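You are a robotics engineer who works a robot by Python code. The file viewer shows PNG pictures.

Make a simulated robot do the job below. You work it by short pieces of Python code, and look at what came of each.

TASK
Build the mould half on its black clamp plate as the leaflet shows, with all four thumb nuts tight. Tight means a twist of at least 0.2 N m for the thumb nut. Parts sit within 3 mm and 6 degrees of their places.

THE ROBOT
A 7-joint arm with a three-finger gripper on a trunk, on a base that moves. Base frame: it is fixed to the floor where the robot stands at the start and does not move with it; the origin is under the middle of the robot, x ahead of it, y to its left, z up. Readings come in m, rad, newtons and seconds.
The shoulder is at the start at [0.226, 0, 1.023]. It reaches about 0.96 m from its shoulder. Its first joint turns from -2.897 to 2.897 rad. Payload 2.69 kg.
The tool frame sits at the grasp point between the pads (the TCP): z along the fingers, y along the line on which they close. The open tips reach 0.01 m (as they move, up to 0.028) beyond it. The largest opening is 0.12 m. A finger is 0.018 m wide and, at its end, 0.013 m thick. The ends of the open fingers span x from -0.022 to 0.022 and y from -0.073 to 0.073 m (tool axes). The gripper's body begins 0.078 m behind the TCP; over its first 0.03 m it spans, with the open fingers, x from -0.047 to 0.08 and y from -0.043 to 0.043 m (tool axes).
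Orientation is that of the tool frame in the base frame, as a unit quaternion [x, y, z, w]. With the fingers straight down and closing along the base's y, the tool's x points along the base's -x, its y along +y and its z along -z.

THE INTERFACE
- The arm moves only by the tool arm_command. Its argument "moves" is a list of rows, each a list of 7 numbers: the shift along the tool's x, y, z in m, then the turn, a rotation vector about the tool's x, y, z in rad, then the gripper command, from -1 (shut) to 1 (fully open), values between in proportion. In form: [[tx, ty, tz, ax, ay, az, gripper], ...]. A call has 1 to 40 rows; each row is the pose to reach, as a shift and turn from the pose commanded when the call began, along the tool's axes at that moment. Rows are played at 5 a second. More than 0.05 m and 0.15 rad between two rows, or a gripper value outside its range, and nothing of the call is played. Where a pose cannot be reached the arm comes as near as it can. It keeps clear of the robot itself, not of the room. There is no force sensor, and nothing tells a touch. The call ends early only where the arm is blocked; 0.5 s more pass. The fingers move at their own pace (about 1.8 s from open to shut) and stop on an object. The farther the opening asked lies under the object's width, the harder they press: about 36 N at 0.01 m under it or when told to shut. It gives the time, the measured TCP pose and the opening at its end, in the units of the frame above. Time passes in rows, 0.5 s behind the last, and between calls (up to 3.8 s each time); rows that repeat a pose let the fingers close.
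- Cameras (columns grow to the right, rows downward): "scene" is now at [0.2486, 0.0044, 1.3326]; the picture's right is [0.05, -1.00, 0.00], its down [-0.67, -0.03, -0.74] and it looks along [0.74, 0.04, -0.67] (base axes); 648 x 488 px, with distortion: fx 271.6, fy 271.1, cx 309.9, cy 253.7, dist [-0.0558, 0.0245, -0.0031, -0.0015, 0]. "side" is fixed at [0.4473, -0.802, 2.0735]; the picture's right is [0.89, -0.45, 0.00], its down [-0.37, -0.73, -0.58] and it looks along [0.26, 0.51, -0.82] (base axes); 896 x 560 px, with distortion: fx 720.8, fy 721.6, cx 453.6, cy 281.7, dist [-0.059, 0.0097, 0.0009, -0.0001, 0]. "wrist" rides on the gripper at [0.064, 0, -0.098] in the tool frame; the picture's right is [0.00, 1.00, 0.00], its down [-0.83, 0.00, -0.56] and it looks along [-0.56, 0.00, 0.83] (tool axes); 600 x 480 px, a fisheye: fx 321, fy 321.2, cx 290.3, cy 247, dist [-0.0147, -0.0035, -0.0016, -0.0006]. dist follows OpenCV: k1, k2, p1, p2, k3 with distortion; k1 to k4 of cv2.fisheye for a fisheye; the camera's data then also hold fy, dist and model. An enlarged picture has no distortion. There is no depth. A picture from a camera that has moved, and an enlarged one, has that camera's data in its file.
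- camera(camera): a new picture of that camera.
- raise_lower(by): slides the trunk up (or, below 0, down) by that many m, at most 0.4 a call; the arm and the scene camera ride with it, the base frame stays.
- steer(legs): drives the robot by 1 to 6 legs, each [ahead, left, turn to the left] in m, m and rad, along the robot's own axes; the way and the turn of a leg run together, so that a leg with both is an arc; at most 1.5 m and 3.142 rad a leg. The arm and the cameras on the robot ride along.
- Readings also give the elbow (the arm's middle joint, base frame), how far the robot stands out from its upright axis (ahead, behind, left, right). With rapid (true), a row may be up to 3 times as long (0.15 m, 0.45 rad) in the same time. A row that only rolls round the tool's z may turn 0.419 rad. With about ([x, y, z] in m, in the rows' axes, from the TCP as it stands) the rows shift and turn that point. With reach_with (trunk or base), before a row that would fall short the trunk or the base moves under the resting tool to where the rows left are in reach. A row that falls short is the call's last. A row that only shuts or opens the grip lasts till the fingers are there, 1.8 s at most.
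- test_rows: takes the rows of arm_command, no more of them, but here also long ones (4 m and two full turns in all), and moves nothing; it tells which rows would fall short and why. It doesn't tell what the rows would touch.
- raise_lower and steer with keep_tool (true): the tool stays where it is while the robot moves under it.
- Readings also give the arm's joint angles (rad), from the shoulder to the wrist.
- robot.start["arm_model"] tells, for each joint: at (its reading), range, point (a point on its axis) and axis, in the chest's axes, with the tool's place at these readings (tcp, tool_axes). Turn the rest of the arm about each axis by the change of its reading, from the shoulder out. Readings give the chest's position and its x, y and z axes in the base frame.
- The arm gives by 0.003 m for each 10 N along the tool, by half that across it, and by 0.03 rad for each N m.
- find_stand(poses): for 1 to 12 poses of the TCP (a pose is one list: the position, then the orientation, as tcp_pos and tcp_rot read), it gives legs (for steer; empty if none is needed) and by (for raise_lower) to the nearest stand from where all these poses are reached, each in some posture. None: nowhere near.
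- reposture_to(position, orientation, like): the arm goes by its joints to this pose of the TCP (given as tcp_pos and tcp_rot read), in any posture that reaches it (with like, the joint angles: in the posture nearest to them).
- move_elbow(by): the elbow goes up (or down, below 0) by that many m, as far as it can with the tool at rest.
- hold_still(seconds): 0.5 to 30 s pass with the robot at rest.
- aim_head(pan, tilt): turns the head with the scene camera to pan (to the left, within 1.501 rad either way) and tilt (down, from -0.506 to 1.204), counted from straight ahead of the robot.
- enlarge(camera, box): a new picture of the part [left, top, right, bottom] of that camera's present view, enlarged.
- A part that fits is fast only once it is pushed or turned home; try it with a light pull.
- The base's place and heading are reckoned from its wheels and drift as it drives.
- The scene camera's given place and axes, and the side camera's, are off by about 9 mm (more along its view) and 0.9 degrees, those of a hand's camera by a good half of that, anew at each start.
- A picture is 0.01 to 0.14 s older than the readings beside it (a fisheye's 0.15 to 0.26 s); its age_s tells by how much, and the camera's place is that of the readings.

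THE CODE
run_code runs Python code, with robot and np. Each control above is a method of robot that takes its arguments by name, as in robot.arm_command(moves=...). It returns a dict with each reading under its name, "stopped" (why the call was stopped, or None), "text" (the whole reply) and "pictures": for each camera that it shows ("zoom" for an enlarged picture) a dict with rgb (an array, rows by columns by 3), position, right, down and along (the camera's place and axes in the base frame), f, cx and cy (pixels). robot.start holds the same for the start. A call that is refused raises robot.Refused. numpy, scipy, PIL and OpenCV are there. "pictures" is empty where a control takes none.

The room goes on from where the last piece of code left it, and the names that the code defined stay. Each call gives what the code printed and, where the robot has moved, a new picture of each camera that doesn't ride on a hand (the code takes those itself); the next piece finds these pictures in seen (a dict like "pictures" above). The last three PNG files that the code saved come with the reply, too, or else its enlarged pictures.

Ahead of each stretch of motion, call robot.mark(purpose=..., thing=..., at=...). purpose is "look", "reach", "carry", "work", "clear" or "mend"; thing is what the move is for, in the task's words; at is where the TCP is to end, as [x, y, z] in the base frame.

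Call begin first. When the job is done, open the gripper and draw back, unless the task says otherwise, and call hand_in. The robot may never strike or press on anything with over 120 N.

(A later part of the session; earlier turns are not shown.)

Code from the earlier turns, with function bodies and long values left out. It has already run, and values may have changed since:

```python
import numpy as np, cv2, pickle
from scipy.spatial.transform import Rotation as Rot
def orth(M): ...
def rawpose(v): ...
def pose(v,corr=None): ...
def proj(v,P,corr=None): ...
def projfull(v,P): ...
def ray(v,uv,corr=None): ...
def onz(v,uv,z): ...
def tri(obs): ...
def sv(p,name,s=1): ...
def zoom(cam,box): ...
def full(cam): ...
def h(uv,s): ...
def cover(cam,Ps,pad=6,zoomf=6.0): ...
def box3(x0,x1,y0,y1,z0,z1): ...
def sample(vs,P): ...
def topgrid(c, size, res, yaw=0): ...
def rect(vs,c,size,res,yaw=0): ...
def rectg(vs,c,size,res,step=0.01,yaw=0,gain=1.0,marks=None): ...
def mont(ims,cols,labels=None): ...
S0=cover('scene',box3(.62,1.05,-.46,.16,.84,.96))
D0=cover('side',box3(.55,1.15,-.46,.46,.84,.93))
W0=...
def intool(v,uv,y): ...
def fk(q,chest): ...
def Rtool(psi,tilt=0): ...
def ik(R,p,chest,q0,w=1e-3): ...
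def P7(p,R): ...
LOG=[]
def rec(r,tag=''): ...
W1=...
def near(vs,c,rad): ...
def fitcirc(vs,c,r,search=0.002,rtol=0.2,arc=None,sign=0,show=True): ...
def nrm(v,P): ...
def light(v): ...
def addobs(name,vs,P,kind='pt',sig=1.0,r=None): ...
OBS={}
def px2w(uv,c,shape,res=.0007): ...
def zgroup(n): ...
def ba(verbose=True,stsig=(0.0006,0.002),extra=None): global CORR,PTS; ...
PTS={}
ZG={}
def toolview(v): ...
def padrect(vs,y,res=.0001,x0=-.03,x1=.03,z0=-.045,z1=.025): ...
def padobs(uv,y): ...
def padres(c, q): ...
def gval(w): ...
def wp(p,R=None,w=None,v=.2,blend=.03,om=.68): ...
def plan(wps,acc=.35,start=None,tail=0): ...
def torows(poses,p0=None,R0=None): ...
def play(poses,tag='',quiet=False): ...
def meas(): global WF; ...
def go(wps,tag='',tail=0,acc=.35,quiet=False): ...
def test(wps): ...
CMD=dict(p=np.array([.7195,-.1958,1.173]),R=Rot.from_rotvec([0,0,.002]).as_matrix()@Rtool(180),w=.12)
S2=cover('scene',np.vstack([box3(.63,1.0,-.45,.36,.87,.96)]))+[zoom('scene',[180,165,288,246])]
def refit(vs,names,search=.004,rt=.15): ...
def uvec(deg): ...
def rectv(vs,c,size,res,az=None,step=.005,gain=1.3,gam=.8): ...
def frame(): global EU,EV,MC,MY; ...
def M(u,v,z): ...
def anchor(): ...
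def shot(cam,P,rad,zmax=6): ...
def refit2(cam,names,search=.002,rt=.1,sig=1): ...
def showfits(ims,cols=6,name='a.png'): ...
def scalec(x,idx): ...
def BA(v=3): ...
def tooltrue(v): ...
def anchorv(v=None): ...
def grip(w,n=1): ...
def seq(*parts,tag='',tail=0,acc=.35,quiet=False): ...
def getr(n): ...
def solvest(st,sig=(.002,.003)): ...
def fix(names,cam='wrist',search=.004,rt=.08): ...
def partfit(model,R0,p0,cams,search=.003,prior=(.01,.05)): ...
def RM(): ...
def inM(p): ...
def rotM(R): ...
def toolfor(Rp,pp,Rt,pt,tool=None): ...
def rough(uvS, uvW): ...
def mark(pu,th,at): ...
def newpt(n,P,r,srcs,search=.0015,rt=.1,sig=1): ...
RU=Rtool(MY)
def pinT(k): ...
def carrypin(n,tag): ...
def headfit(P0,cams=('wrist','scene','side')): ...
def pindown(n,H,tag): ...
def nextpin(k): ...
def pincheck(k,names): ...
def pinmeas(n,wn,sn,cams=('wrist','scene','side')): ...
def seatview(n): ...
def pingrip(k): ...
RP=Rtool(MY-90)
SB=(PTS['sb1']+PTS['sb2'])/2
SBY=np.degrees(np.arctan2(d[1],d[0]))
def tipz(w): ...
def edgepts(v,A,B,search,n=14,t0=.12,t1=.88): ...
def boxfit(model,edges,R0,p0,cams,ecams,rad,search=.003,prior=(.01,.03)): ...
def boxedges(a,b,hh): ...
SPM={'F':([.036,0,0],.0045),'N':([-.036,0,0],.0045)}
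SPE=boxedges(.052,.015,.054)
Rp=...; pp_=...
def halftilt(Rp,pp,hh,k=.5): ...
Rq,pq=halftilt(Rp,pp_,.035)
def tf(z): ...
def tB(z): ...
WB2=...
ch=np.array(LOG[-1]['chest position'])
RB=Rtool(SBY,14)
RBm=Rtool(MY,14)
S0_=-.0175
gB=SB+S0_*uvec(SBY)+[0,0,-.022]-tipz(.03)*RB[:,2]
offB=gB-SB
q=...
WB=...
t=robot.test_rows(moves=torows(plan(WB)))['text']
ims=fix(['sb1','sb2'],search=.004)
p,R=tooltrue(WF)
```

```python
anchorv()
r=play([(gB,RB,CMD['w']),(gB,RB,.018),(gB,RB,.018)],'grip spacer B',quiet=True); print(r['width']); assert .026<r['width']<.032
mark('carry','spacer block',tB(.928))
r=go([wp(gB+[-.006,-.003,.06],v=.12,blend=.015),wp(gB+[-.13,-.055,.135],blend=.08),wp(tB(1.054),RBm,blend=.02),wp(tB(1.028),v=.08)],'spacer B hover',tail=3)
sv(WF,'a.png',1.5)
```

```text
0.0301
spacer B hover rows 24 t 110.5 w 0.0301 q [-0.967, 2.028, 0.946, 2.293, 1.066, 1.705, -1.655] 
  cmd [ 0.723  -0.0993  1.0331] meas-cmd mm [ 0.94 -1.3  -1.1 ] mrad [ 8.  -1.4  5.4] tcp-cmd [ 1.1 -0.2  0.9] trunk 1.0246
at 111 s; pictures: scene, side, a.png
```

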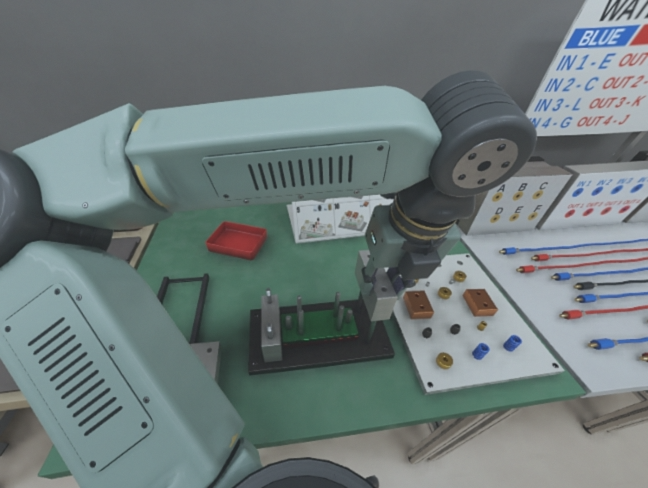

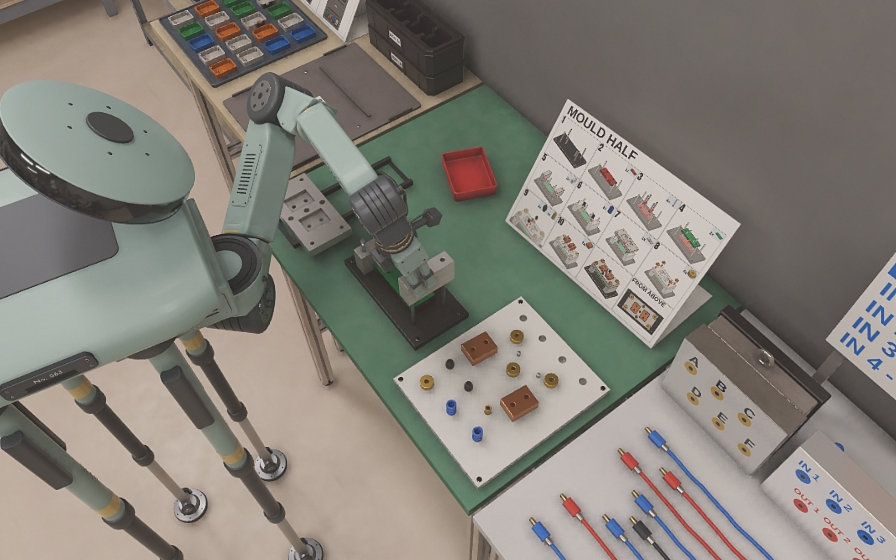

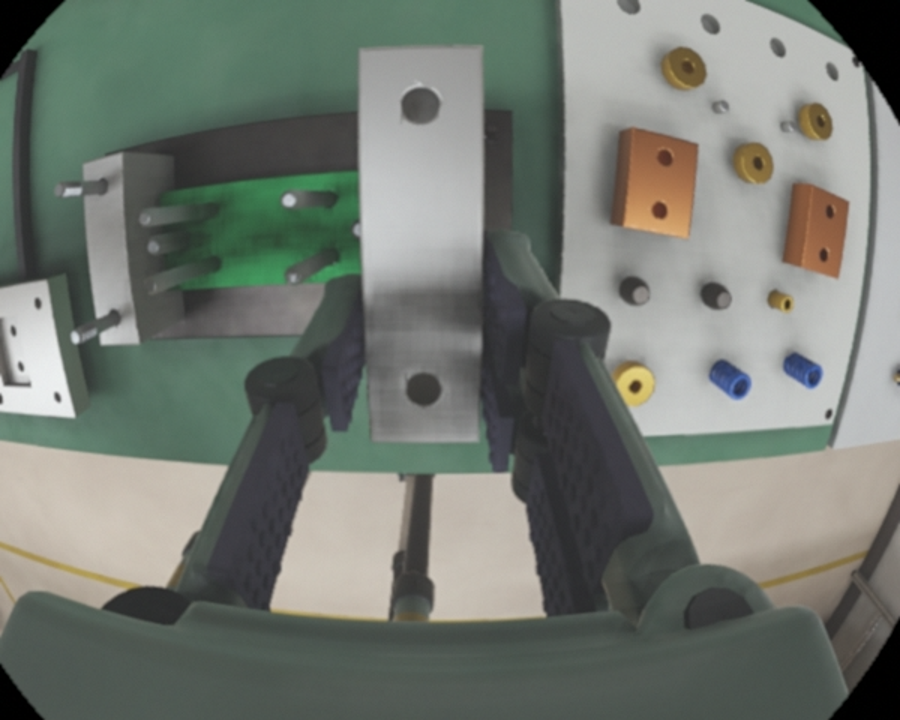

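```python
ims=fix(['stFL','stNL','cuA1','cuA2','cuB1','nu1','nu2','pp1','csFR'],search=.003)
fix(['stFL','stNL','nu0','tsNL','tsNR','cuB1'],'scene',search=.001)
p,R=tooltrue(WF); print('tool',(p-CMD['p'])*1000,Rot.from_matrix(R@CMD['R'].T).as_rotvec()*1000)
SPE['tL2']=SPE['tL']+(.55,.95); SPE['tR2']=SPE['tR']+(.55,.95); SPE['bR2']=SPE['bR']+(.1,.9)
Rp,pp_,i2,pics=boxfit(SPM,SPE,RM(),M(0,-.086,1.028)+(p-CMD['p']),{'wrist':['F','N'],'side':['F']},{'wrist':['tL2','tR2','tF','tN'],'side':['bR2','vFR','bN','tF'],'scene':['bN','vNR','bL']},.008,search=.004)
print('part',inM(pp_)*1000,rotM(Rp)*1000,'bottom',inM(pp_+Rp@[0,0,-.054])*1000,'in tool',R.T@(pp_-p)*1000)
showfits(ims+i2,12); sv(mont([i.resize((600,int(600*i.height/i.width))) for i in pics],3),'b.png')
```

```text
wrist station [-0.52  0.88  0.63 -0.61  1.41 -2.15] [('stFL', 0.2), ('stNL', 0.1), ('cuA1', 0.7), ('cuA2', 1.3), ('cuB1', 0.7), ('nu1', 0.9), ('nu2', 0.7), ('pp1', 0.1), ('csFR', 0.2)]
scene station [ 0.01 -0.18  0.03 -0.17  0.16 -0.1 ] [('stFL', 0.2), ('stNL', 0.1), ('nu0', 0.3), ('tsNL', 0.2), ('tsNR', 0.3), ('cuB1', 0.3)]
tool [ 0.2549 -0.413  -0.4224] [ 7.3531 -0.0042  3.2882]
holes [('wrF', 2.0), ('wrN', 3.2), ('siF', 2.2)]
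edges mm {'wrtL2': 0.0, 'wrtR2': 0.08, 'wrtF': 0.27, 'wrtN': 0.01, 'sibR2': 0.2, 'sivFR': 0.05, 'sibN': -0.12, 'sitF': 0.07, 'scbN': -0.24, 'scvNR': 0.07, 'scbL': -0.15}
part [   0.053   -86.188  1025.2447] [3.3202 8.2685 3.9371] bottom [ -0.3939 -86.0096 971.2469] in tool [21.5968 -0.1284 13.1073]
at 111 s; pictures: b.png
```

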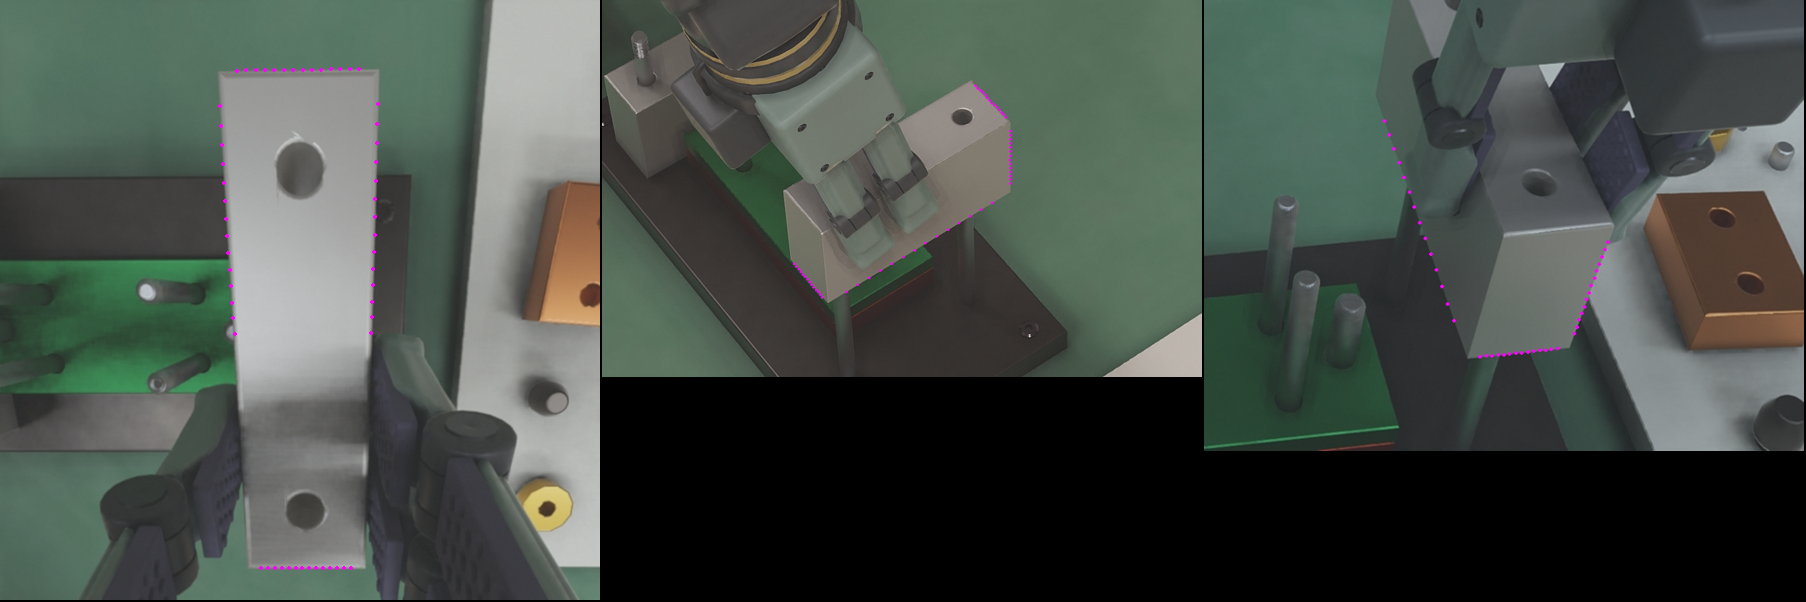

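```python
anchorv(); Rq,pq=halftilt(Rp,pp_,.045,.8)
def tf(z): return toolfor(Rq,pq,RM(),M(0,-.086,z))
r=go([wp(tf(1.0228)[0],tf(1)[1],v=.012,blend=.001),wp(tf(1.012)[0],v=.02,blend=.003),wp(tf(.935)[0],v=.07,blend=.003),wp(tf(.928)[0],v=.03)],'spacer B down',tail=3)
sv(WF,'a.png',1.2); sv(shot('side',M(0,-.07,.91),.075),'b.png',1.2); sv(shot('scene',M(0,0,.91),.11),'c.png',1.5)
```

```text
spacer B down rows 15 t 113.6 w 0.0301 q [-0.93, 1.885, 1.148, 2.47, 1.297, 1.62, -1.759] 
  cmd [ 0.7232 -0.0994  0.9353] meas-cmd mm [-0.1   0.27  2.5 ] mrad [-5.9  1.  -4.7] tcp-cmd [0.7 0.4 2.1] trunk 1.0219
at 114 s; pictures: scene, side, a.png, b.png, c.png
```

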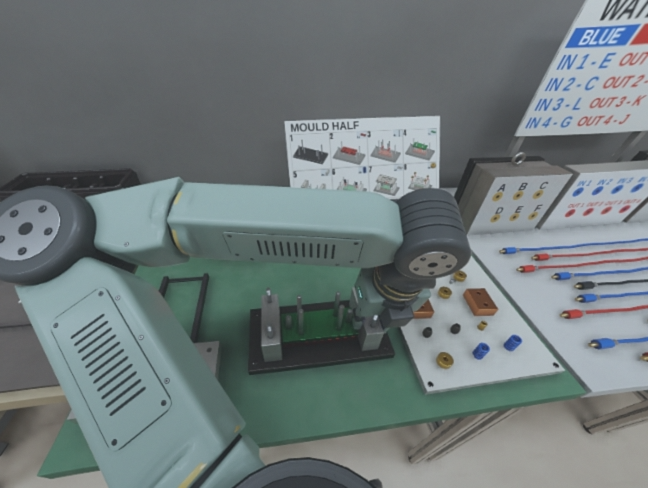

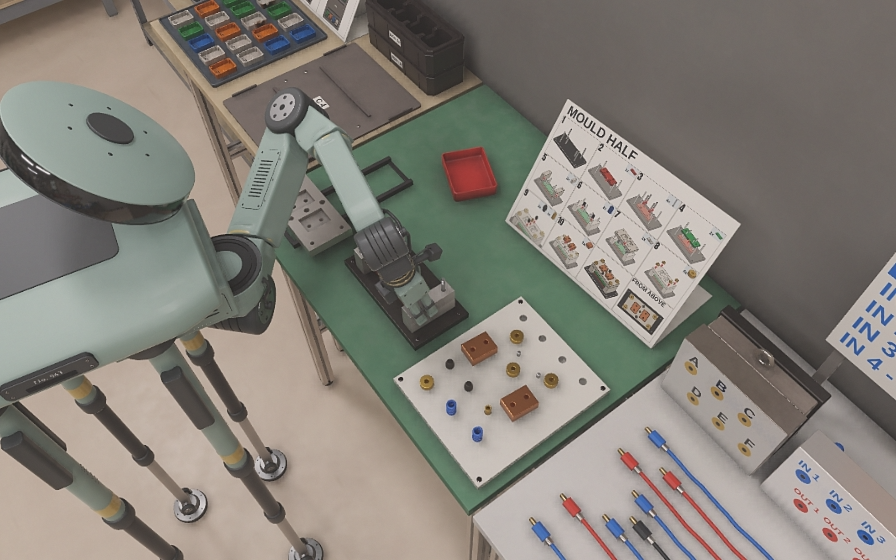

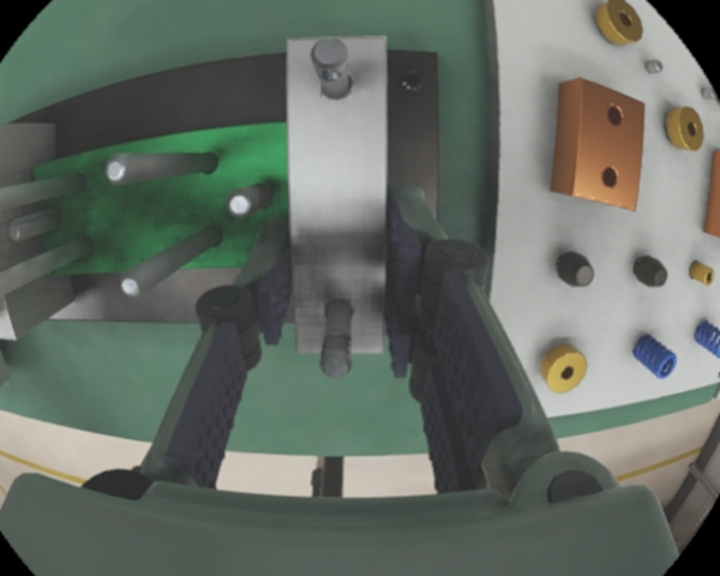

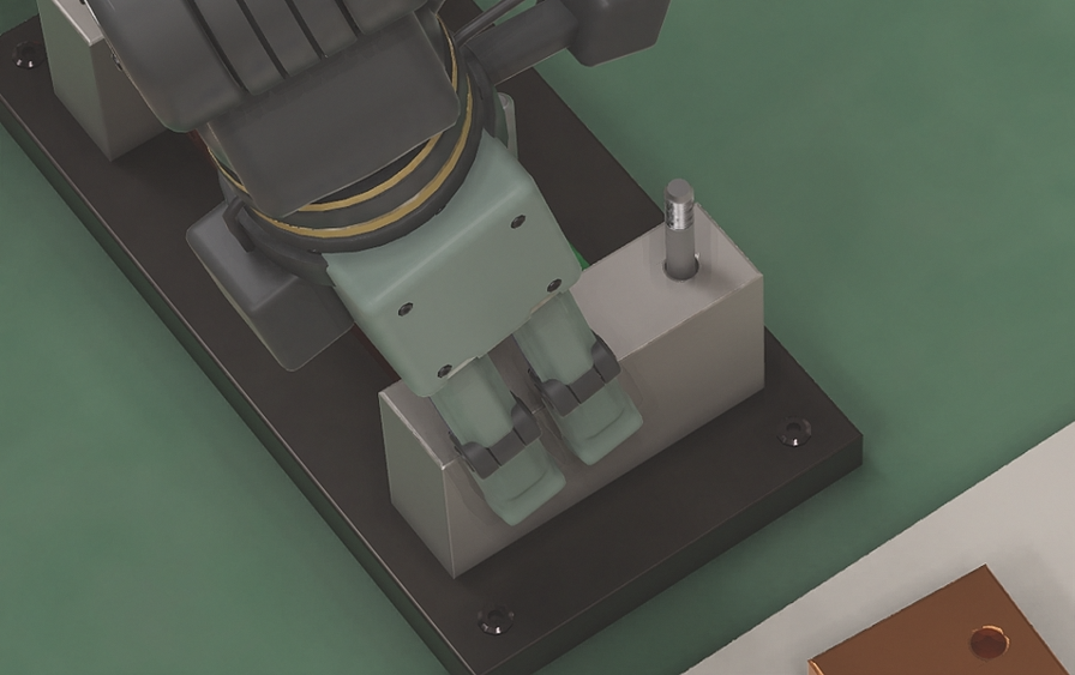

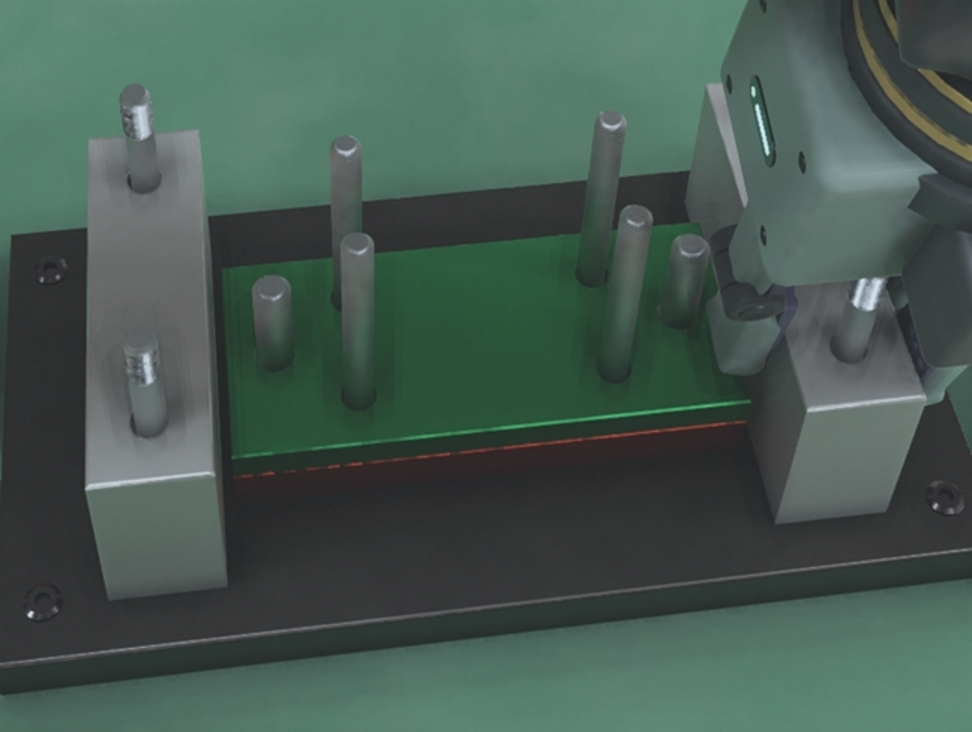

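```python
ims=fix(['stFR','stNR','cuA1','cuA2','nu0','nu1','nu2'],search=.003); ims=[]
ZG.update(pA='spr',pB='spr',kA='bk',kB='bk',bu='bu')
ims+=newpt('pA',[P_spA[0],P_spA[1],.900],.0092,[S2,W1,D0,'wrist'],.002,.06,3)
ims+=newpt('pB',[P_spB[0],P_spB[1],.900],.0092,[S2,W1,D0,W0],.002,.06,3)
ims+=newpt('kA',[P_bkA[0],P_bkA[1],.892],.0055,[S2,W0,D0,'wrist'],.002,.12,2)
ims+=newpt('kB',[P_bkB[0],P_bkB[1],.892],.0055,[S2,W0,D0,'wrist'],.002,.12,2)
ims+=newpt('bu',[P_bush[0],P_bush[1],.8885],.0058,[S2,W1,D0,'wrist'],.002,.08,2)
showfits(ims,8)
for n in ('pA','pB','kA','kB','bu'):
    PTS[n],e=tri([(o['v'],o['n']) for o in OBS.values() if o['name']==n]); print(n,PTS[n],inM(PTS[n])*1000,np.round(e,4))
sv(mont([rectv(vs,[*PTS['pA'][:2],.888],(.03,.06),.0001,step=.002) for vs in (S0,W0,shot('wrist',PTS['pA']-[0,0,.014],.025))]+[rectv(vs,[*PTS['kA'][:2],.882],(.03,.06),.0001,step=.002) for vs in (S0,W0)],5),'b.png')
```

```text
wrist station [ 0.1  -0.12 -1.35 -0.86 -0.49 -0.28] [('stFR', 0.3), ('stNR', 0.1), ('cuA1', 0.6), ('cuA2', 0.3), ('nu0', 0.5), ('nu1', 0.3), ('nu2', 0.6)]
pA [ 0.6929 -0.2999  0.9011] [ -87.5312 -278.8115  901.1413] [0.0001 0.0001 0.0004 0.0004]
pB [ 0.711  -0.3667  0.9009] [ -80.9286 -347.6389  900.9031] [0.0002 0.0001 0.0005 0.0003]
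kA [ 0.7319 -0.2165  0.8918] [ -35.1719 -203.0695  891.8458] [0.0002 0.0001 0.0001 0.0003]
kB [ 0.7416 -0.2736  0.8917] [ -35.1105 -260.9704  891.6743] [0.0001 0.     0.0001 0.0002]
bu [ 0.7514 -0.3307  0.888 ] [ -35.0003 -318.9527  888.0293] [0.0002 0.0001 0.0002 0.0001]
at 114 s; pictures: a.png, b.png
```

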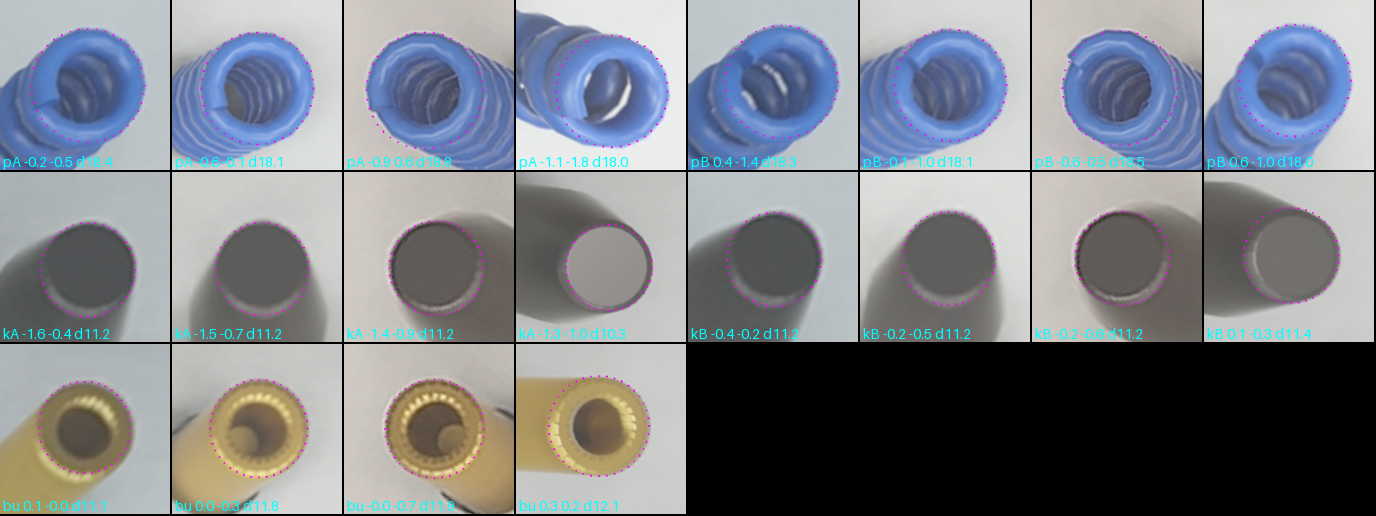

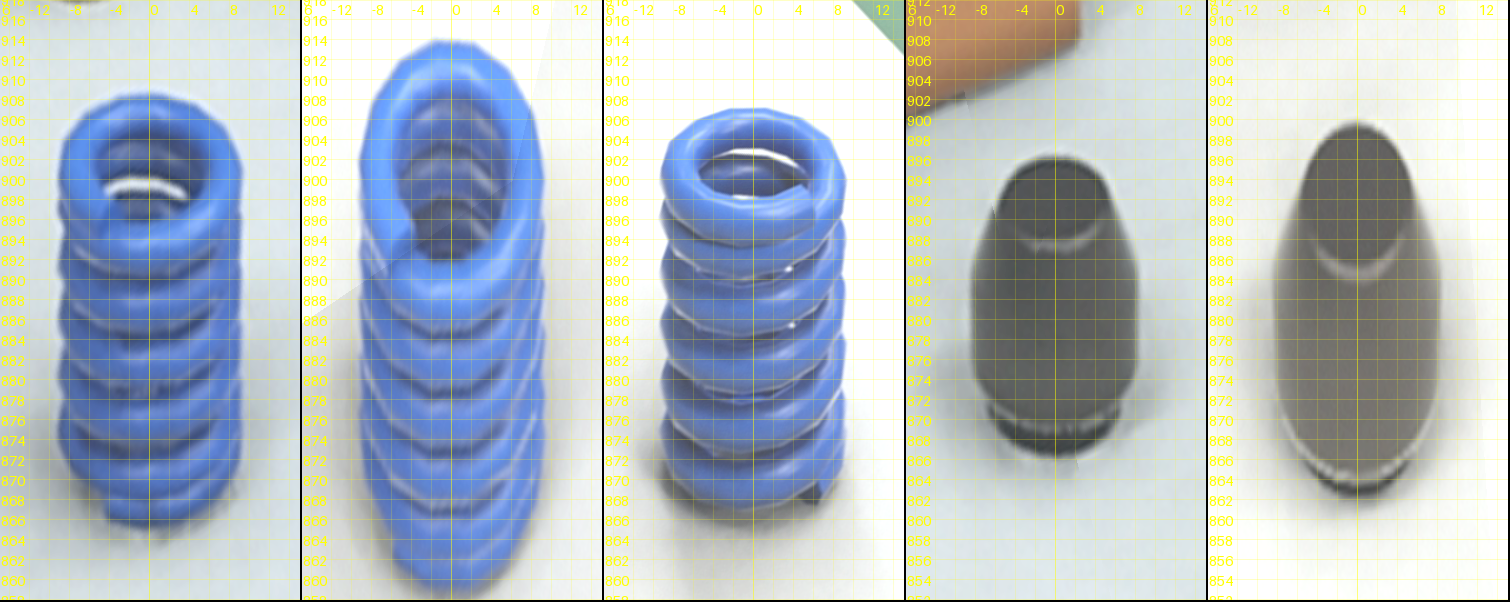

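```python
anchorv(); p=CMD['p'].copy(); mark('clear','spacer block',p+[0,0,.075]); seq(('g',.038,1),quiet=True)
def sprT(n): return np.array([*PTS[n][:2],.893+tipz(.017)])
g=sprT('pA'); mark('reach','spring',g)
r=go([wp(p+[0,0,.065]-.003*EU,v=.12,blend=.004),wp(p+[0,0,.09],blend=.02),wp(g+[0,.01,.075],RU,blend=.04),wp(g+[0,0,.02],blend=.005),wp(g,v=.08)],'at spring A',tail=3)
sv(WF,'a.png',1.2); sv(shot('scene',M(0,0,.91),.11),'c.png',1.2)
```

```text
at spring A rows 17 t 117.7 w 0.0376 q [-0.262, 1.895, 1.389, 2.079, 1.206, 1.571, -2.014] 
  cmd [ 0.6929 -0.2999  0.9204] meas-cmd mm [-0.04  1.53 -1.44] mrad [ 4.6 -5.2  7. ] tcp-cmd [ 0.3  0.5 -0.7] trunk 1.0224
at 118 s; pictures: scene, side, a.png, c.png
```

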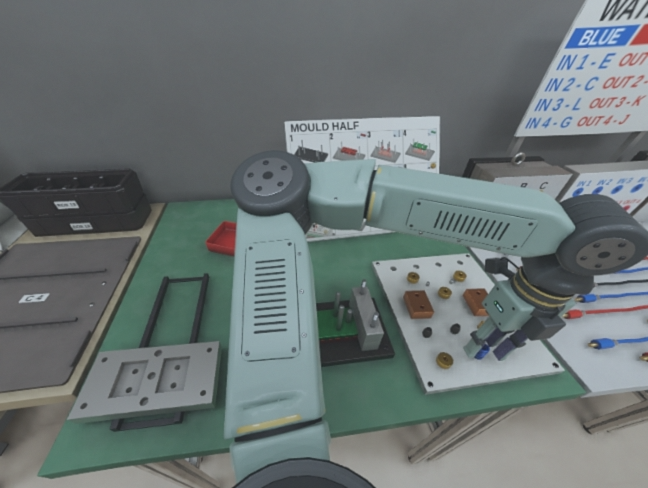

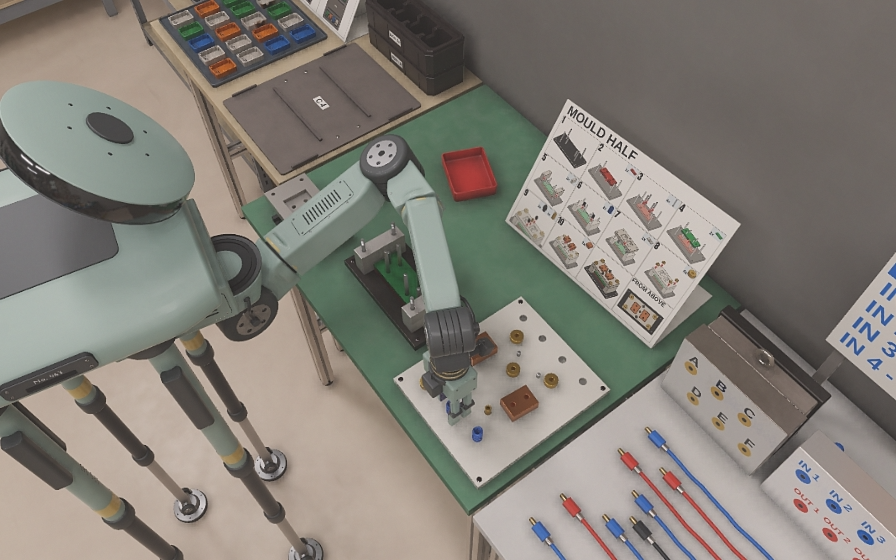

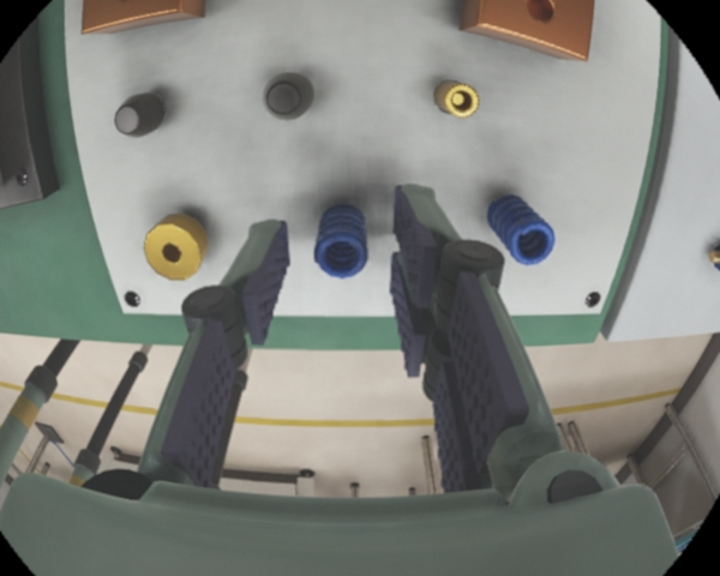

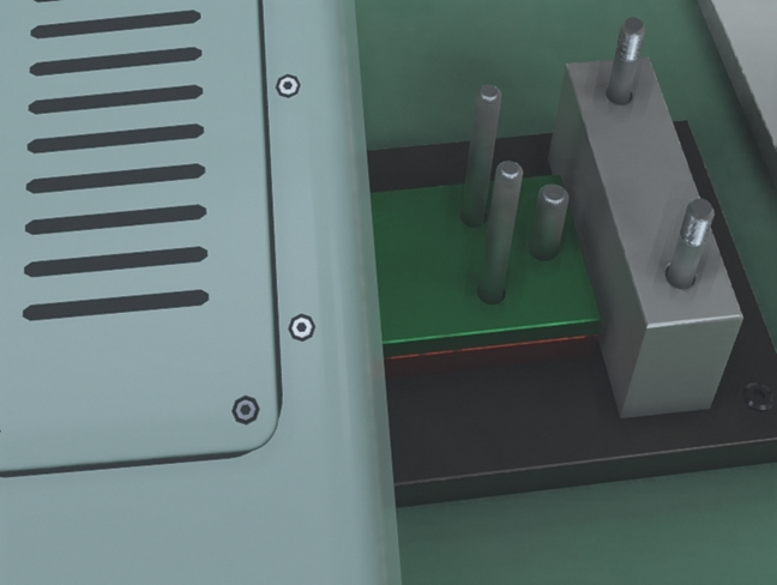

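```python
ims=fix(['nu0','kA','kB','bu','tsNL','tsNR'],search=.003); p,R=tooltrue(WF); print((p-CMD['p'])*1000,Rot.from_matrix(R@CMD['R'].T).as_rotvec()*1000)
anchorv(); g=sprT('pA')
r=play([(g,RU,CMD['w']),(g,RU,.008),(g,RU,.008)],'grip spring A',quiet=True); print(r['width']); assert .013<r['width']<.02
hv=M(0,-.0554,.997); mark('carry','spring',M(0,-.0554,.957))
r=go([wp(g+[0,0,.11],v=.18,blend=.07),wp(hv+[0,0,.033],blend=.02),wp(hv,v=.08)],'spring A hover',tail=3)
sv(WF,'a.png',1.5)
```

```text
wrist station [-0.06 -0.7  -0.8  -3.63  0.29 -2.06] [('nu0', 0.9), ('kA', 1.1), ('kB', 0.8), ('bu', 0.5), ('tsNL', 0.3), ('tsNR', 0.2)]
[-0.139   0.6019 -2.2035] [ 0.9958 -4.9016  4.9268]
0.0176
spring A hover rows 17 t 122.9 w 0.0176 q [-0.997, 1.887, 1.084, 2.19, 1.021, 1.758, -1.485] 
  cmd [ 0.7418 -0.065   0.997 ] meas-cmd mm [ 2.76 -0.35  1.21] mrad [ 4.1  4.  -5.4] tcp-cmd [ 1.8 -0.5  2.2] trunk 1.0234
at 123 s; pictures: scene, side, a.png
```

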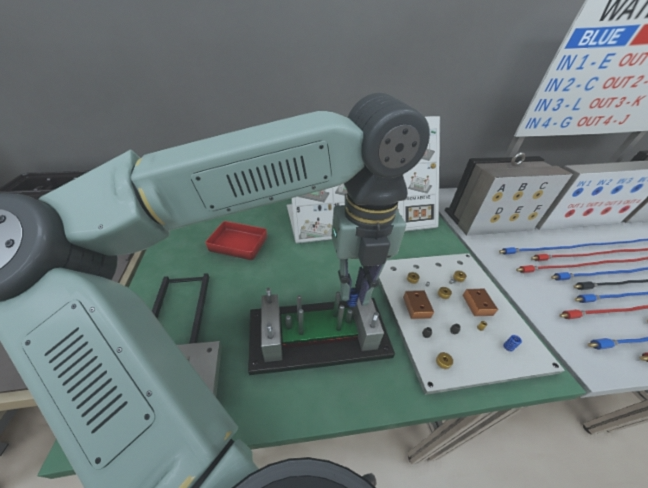

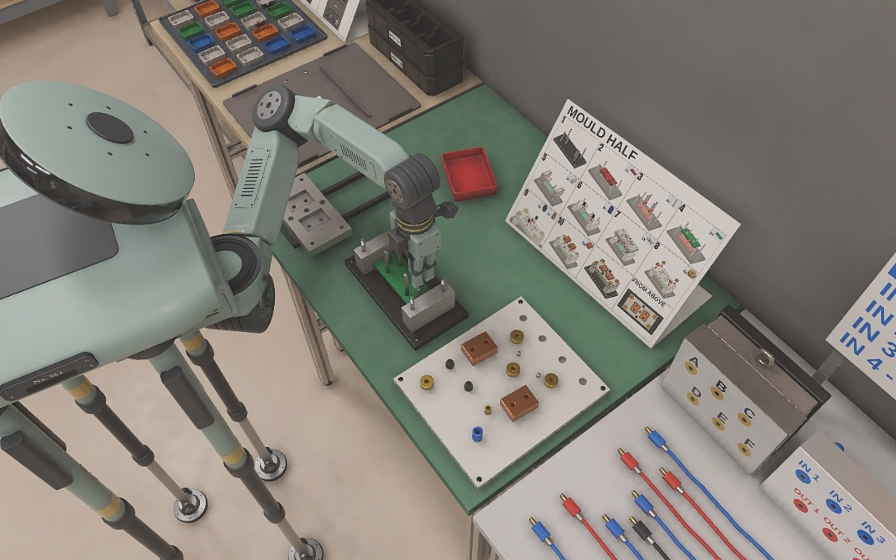

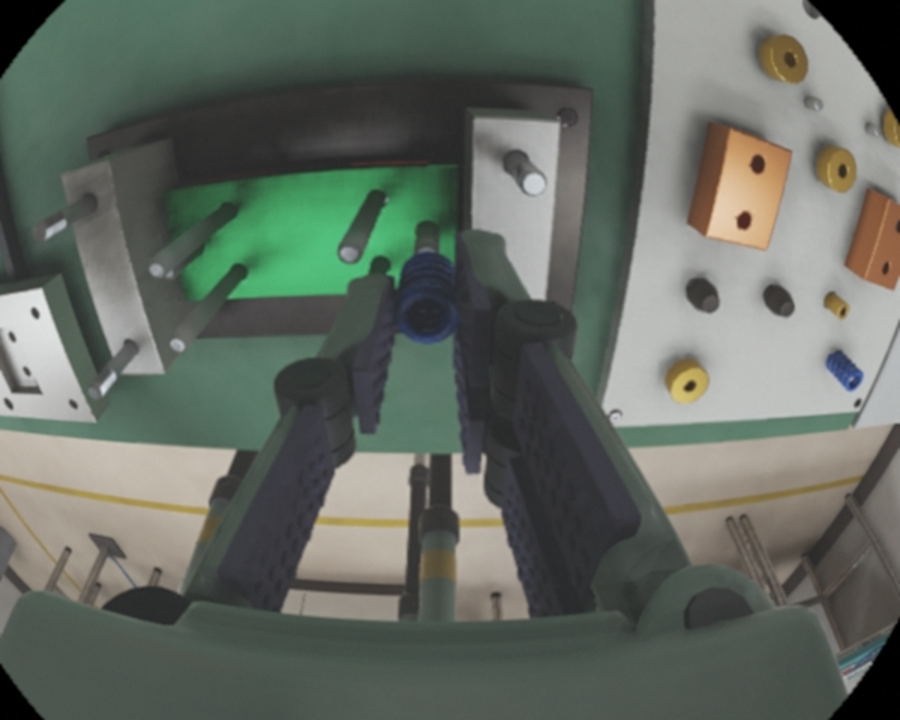

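```python
ims=fix(['stFR','stFL','stNL','cuA1','cuA2','nu0','kA','kB'],search=.004)
fix(['stFL','stNL','stNR','nu0','tsNL'],'scene',search=.001)
p,R=tooltrue(WF); print('tool',inM(p)*1000,Rot.from_matrix(R@RU.T).as_rotvec()*1000)
def tops(names,cams):
    ims=[];out={}
    for n in names:
        rays=[]
        for c in cams:
            v=shot(c,PTS[n],.009); C,r_,e,I=fitcirc(v,PTS[n],.0022,.0015,.12); rays.append((v,proj(v,C))); ims.append((I,c[:2]+n)); print(n,c,inM(C)*1000)
    return ims
ims+=tops(['eFR'],['wrist','scene','side'])+tops(['eNR'],['scene','side'])
def sprview(p,R):
    S=p+R@[0,.0004,.0195]; v=shot('wrist',S,.016); C,r_,e,I=fitcirc(v,S,.0092,.002,.05); print('spring top in tool',R.T@(C-p)*1000,r_*2000)
    sv(mont([rectv(shot(c,S-[0,0,.025],.04),S-[0,0,.025],(.06,.09),.00015) for c in('scene','side')]+[v['rgb']],3),'b.png'); return [(I,'spring')]
ims+=sprview(p,R); showfits(ims,7)
```

```text
wrist station [-1.2   0.33  0.26 -0.76 -0.93  0.44] [('stFR', 0.3), ('stFL', 0.2), ('stNL', 0.1), ('cuA1', 0.6), ('cuA2', 1.8), ('nu0', 0.4), ('kA', 0.7), ('kB', 0.8)]
scene station [-0.08 -0.07  0.01 -0.38  0.09 -0.22] [('stFL', 0.1), ('stNL', 0.1), ('stNR', 0.2), ('nu0', 0.3), ('tsNL', 0.2)]
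tool [  1.6    -55.8008 998.4227] [ 3.3685  3.0931 -4.9694]
eFR wrist [ 15.1036 -33.4683 964.5667]
eFR scene [ 14.9133 -33.4798 964.5667]
eFR side [ 13.5166 -32.83   964.5667]
eNR scene [-14.4789 -33.7352 964.615 ]
eNR side [-14.8947 -33.7312 964.615 ]
spring top in tool [ 0.5037  0.7043 19.4976] 18.449902715782326
at 123 s; pictures: b.png, a.png
```

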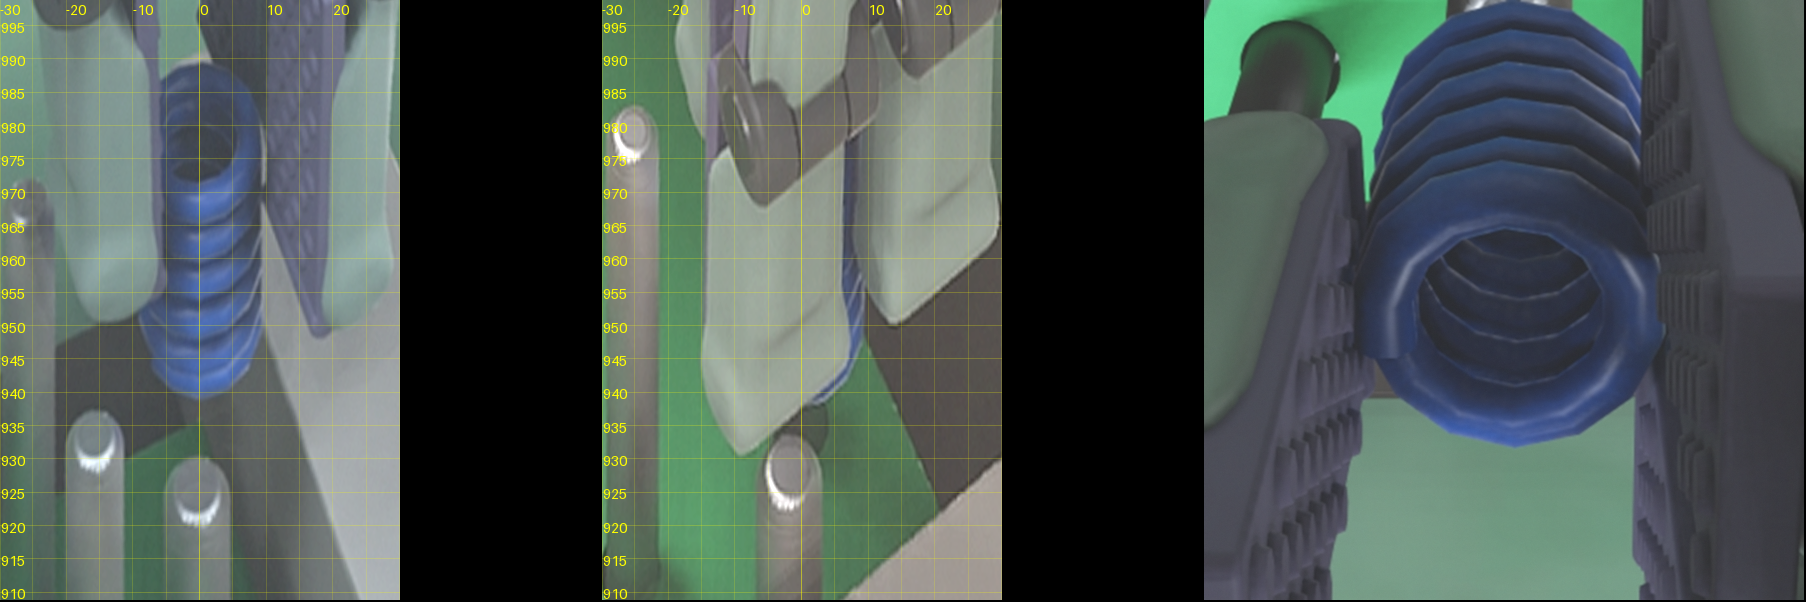

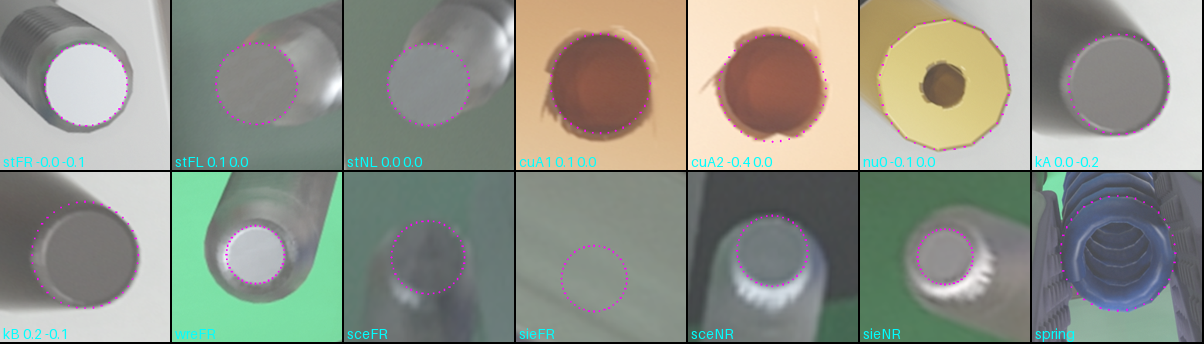

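```python
for n in ('cuA2','kA','kB'): OBS.pop((n,WF['st'],'pt'),None)
anchorv()
def sprdown(s,R,tag):
    t=M(0,s*.0544,0)
    return go([wp(t+[0,0,.9955],R,v=.012,blend=.001),wp(t+[0,0,.988],v=.02,blend=.002),wp(t+[0,0,.957],v=.035)],tag,tail=3)
r=sprdown(-1,RU,'spring A down')
S=M(0,-.055,.93)
sv(mont([rectv(shot('scene',S,.04),S,(.06,.09),.00015),shot('wrist',S,.028)['rgb']],2),'b.png')
```

```text
spring A down rows 12 t 125.4 w 0.0176 q [-1.014, 1.843, 1.159, 2.264, 1.094, 1.693, -1.506] 
  cmd [ 0.7416 -0.064   0.957 ] meas-cmd mm [-0.14 -0.34  2.32] mrad [-3.5 -0.3  4.8] tcp-cmd [ 0.8 -0.7  2.9] trunk 1.0235
at 125 s; pictures: scene, side, b.png
```

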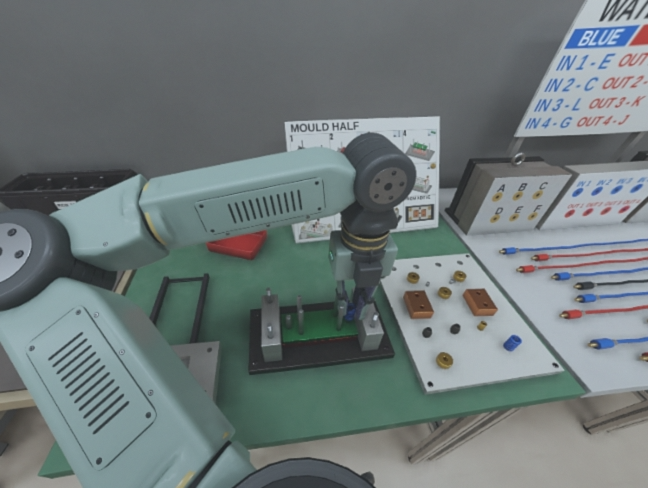

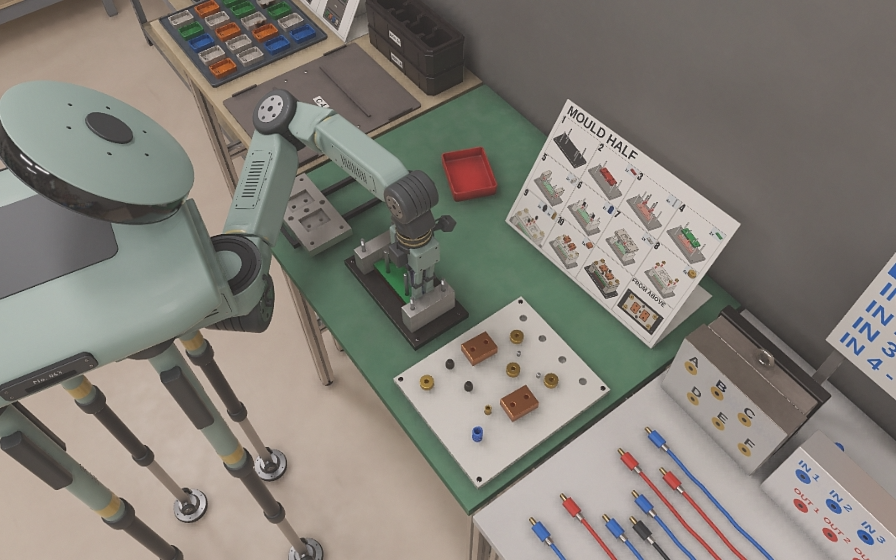

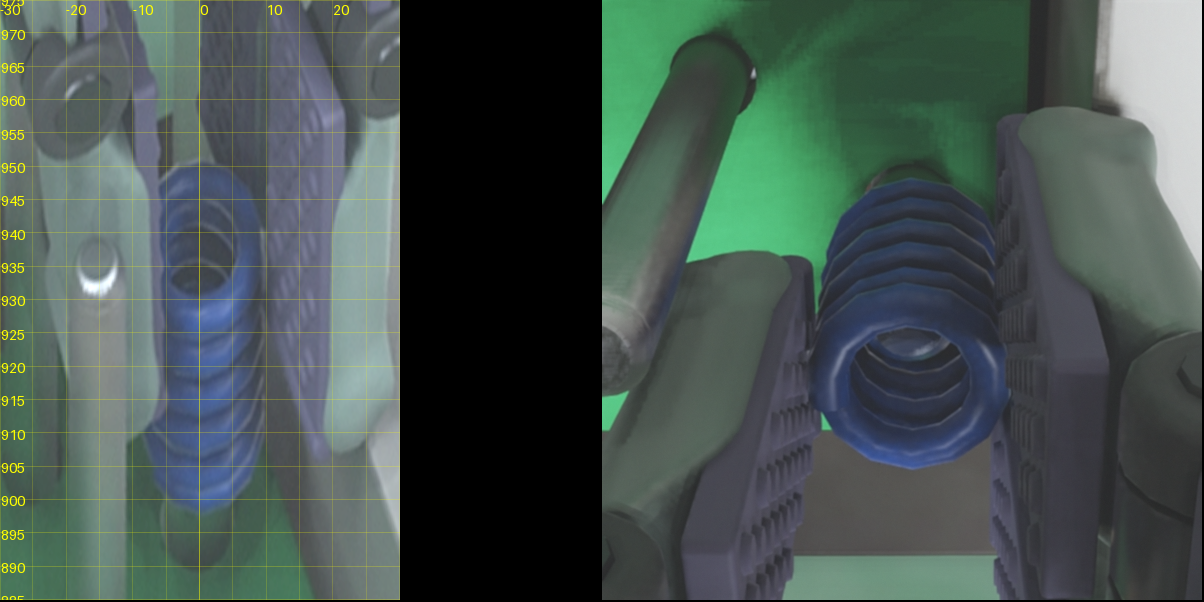

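```python
p=CMD['p'].copy(); mark('clear','spring',p+[0,0,.05]); seq(('g',.025,1),quiet=True)
g=sprT('pB'); mark('reach','spring',g)
r=go([wp(p+[0,0,.045],v=.08,blend=.003),wp(p+[0,0,.07],blend=.02),wp(g+[0,.012,.075],RP,.038,blend=.04),wp(g+[0,0,.02],blend=.005),wp(g,v=.08)],'at spring B',tail=3)
sv(WF,'a.png',1.2); sv(shot('side',M(0,-.03,.92),.07),'c.png',1.2)
ims=fix(['nu0','kA','kB','bu','tsNL','cuB2'],search=.004); p,R=tooltrue(WF); print((p-CMD['p'])*1000,Rot.from_matrix(R@CMD['R'].T).as_rotvec()*1000); showfits(ims,8,'b.png')
```

```text
at spring B rows 23 t 130.9 w 0.0376 q [-0.052, 1.772, 1.372, 1.855, 1.316, 1.703, -0.44] 
  cmd [ 0.711  -0.3667  0.9204] meas-cmd mm [ 0.05 -0.95  0.31] mrad [3.5 4.7 6.5] tcp-cmd [-0.1 -0.8 -0.6] trunk 1.0235
wrist station [-0.28  0.18 -1.4   0.58 -0.87 -0.67] [('nu0', 2.5), ('kA', 0.7), ('kB', 1.1), ('bu', 3.1), ('tsNL', 1.4), ('cuB2', 0.8)]
[-0.1049 -0.7068 -1.0601] [4.0695 3.8172 5.8661]
at 131 s; pictures: scene, side, a.png, c.png, b.png
```

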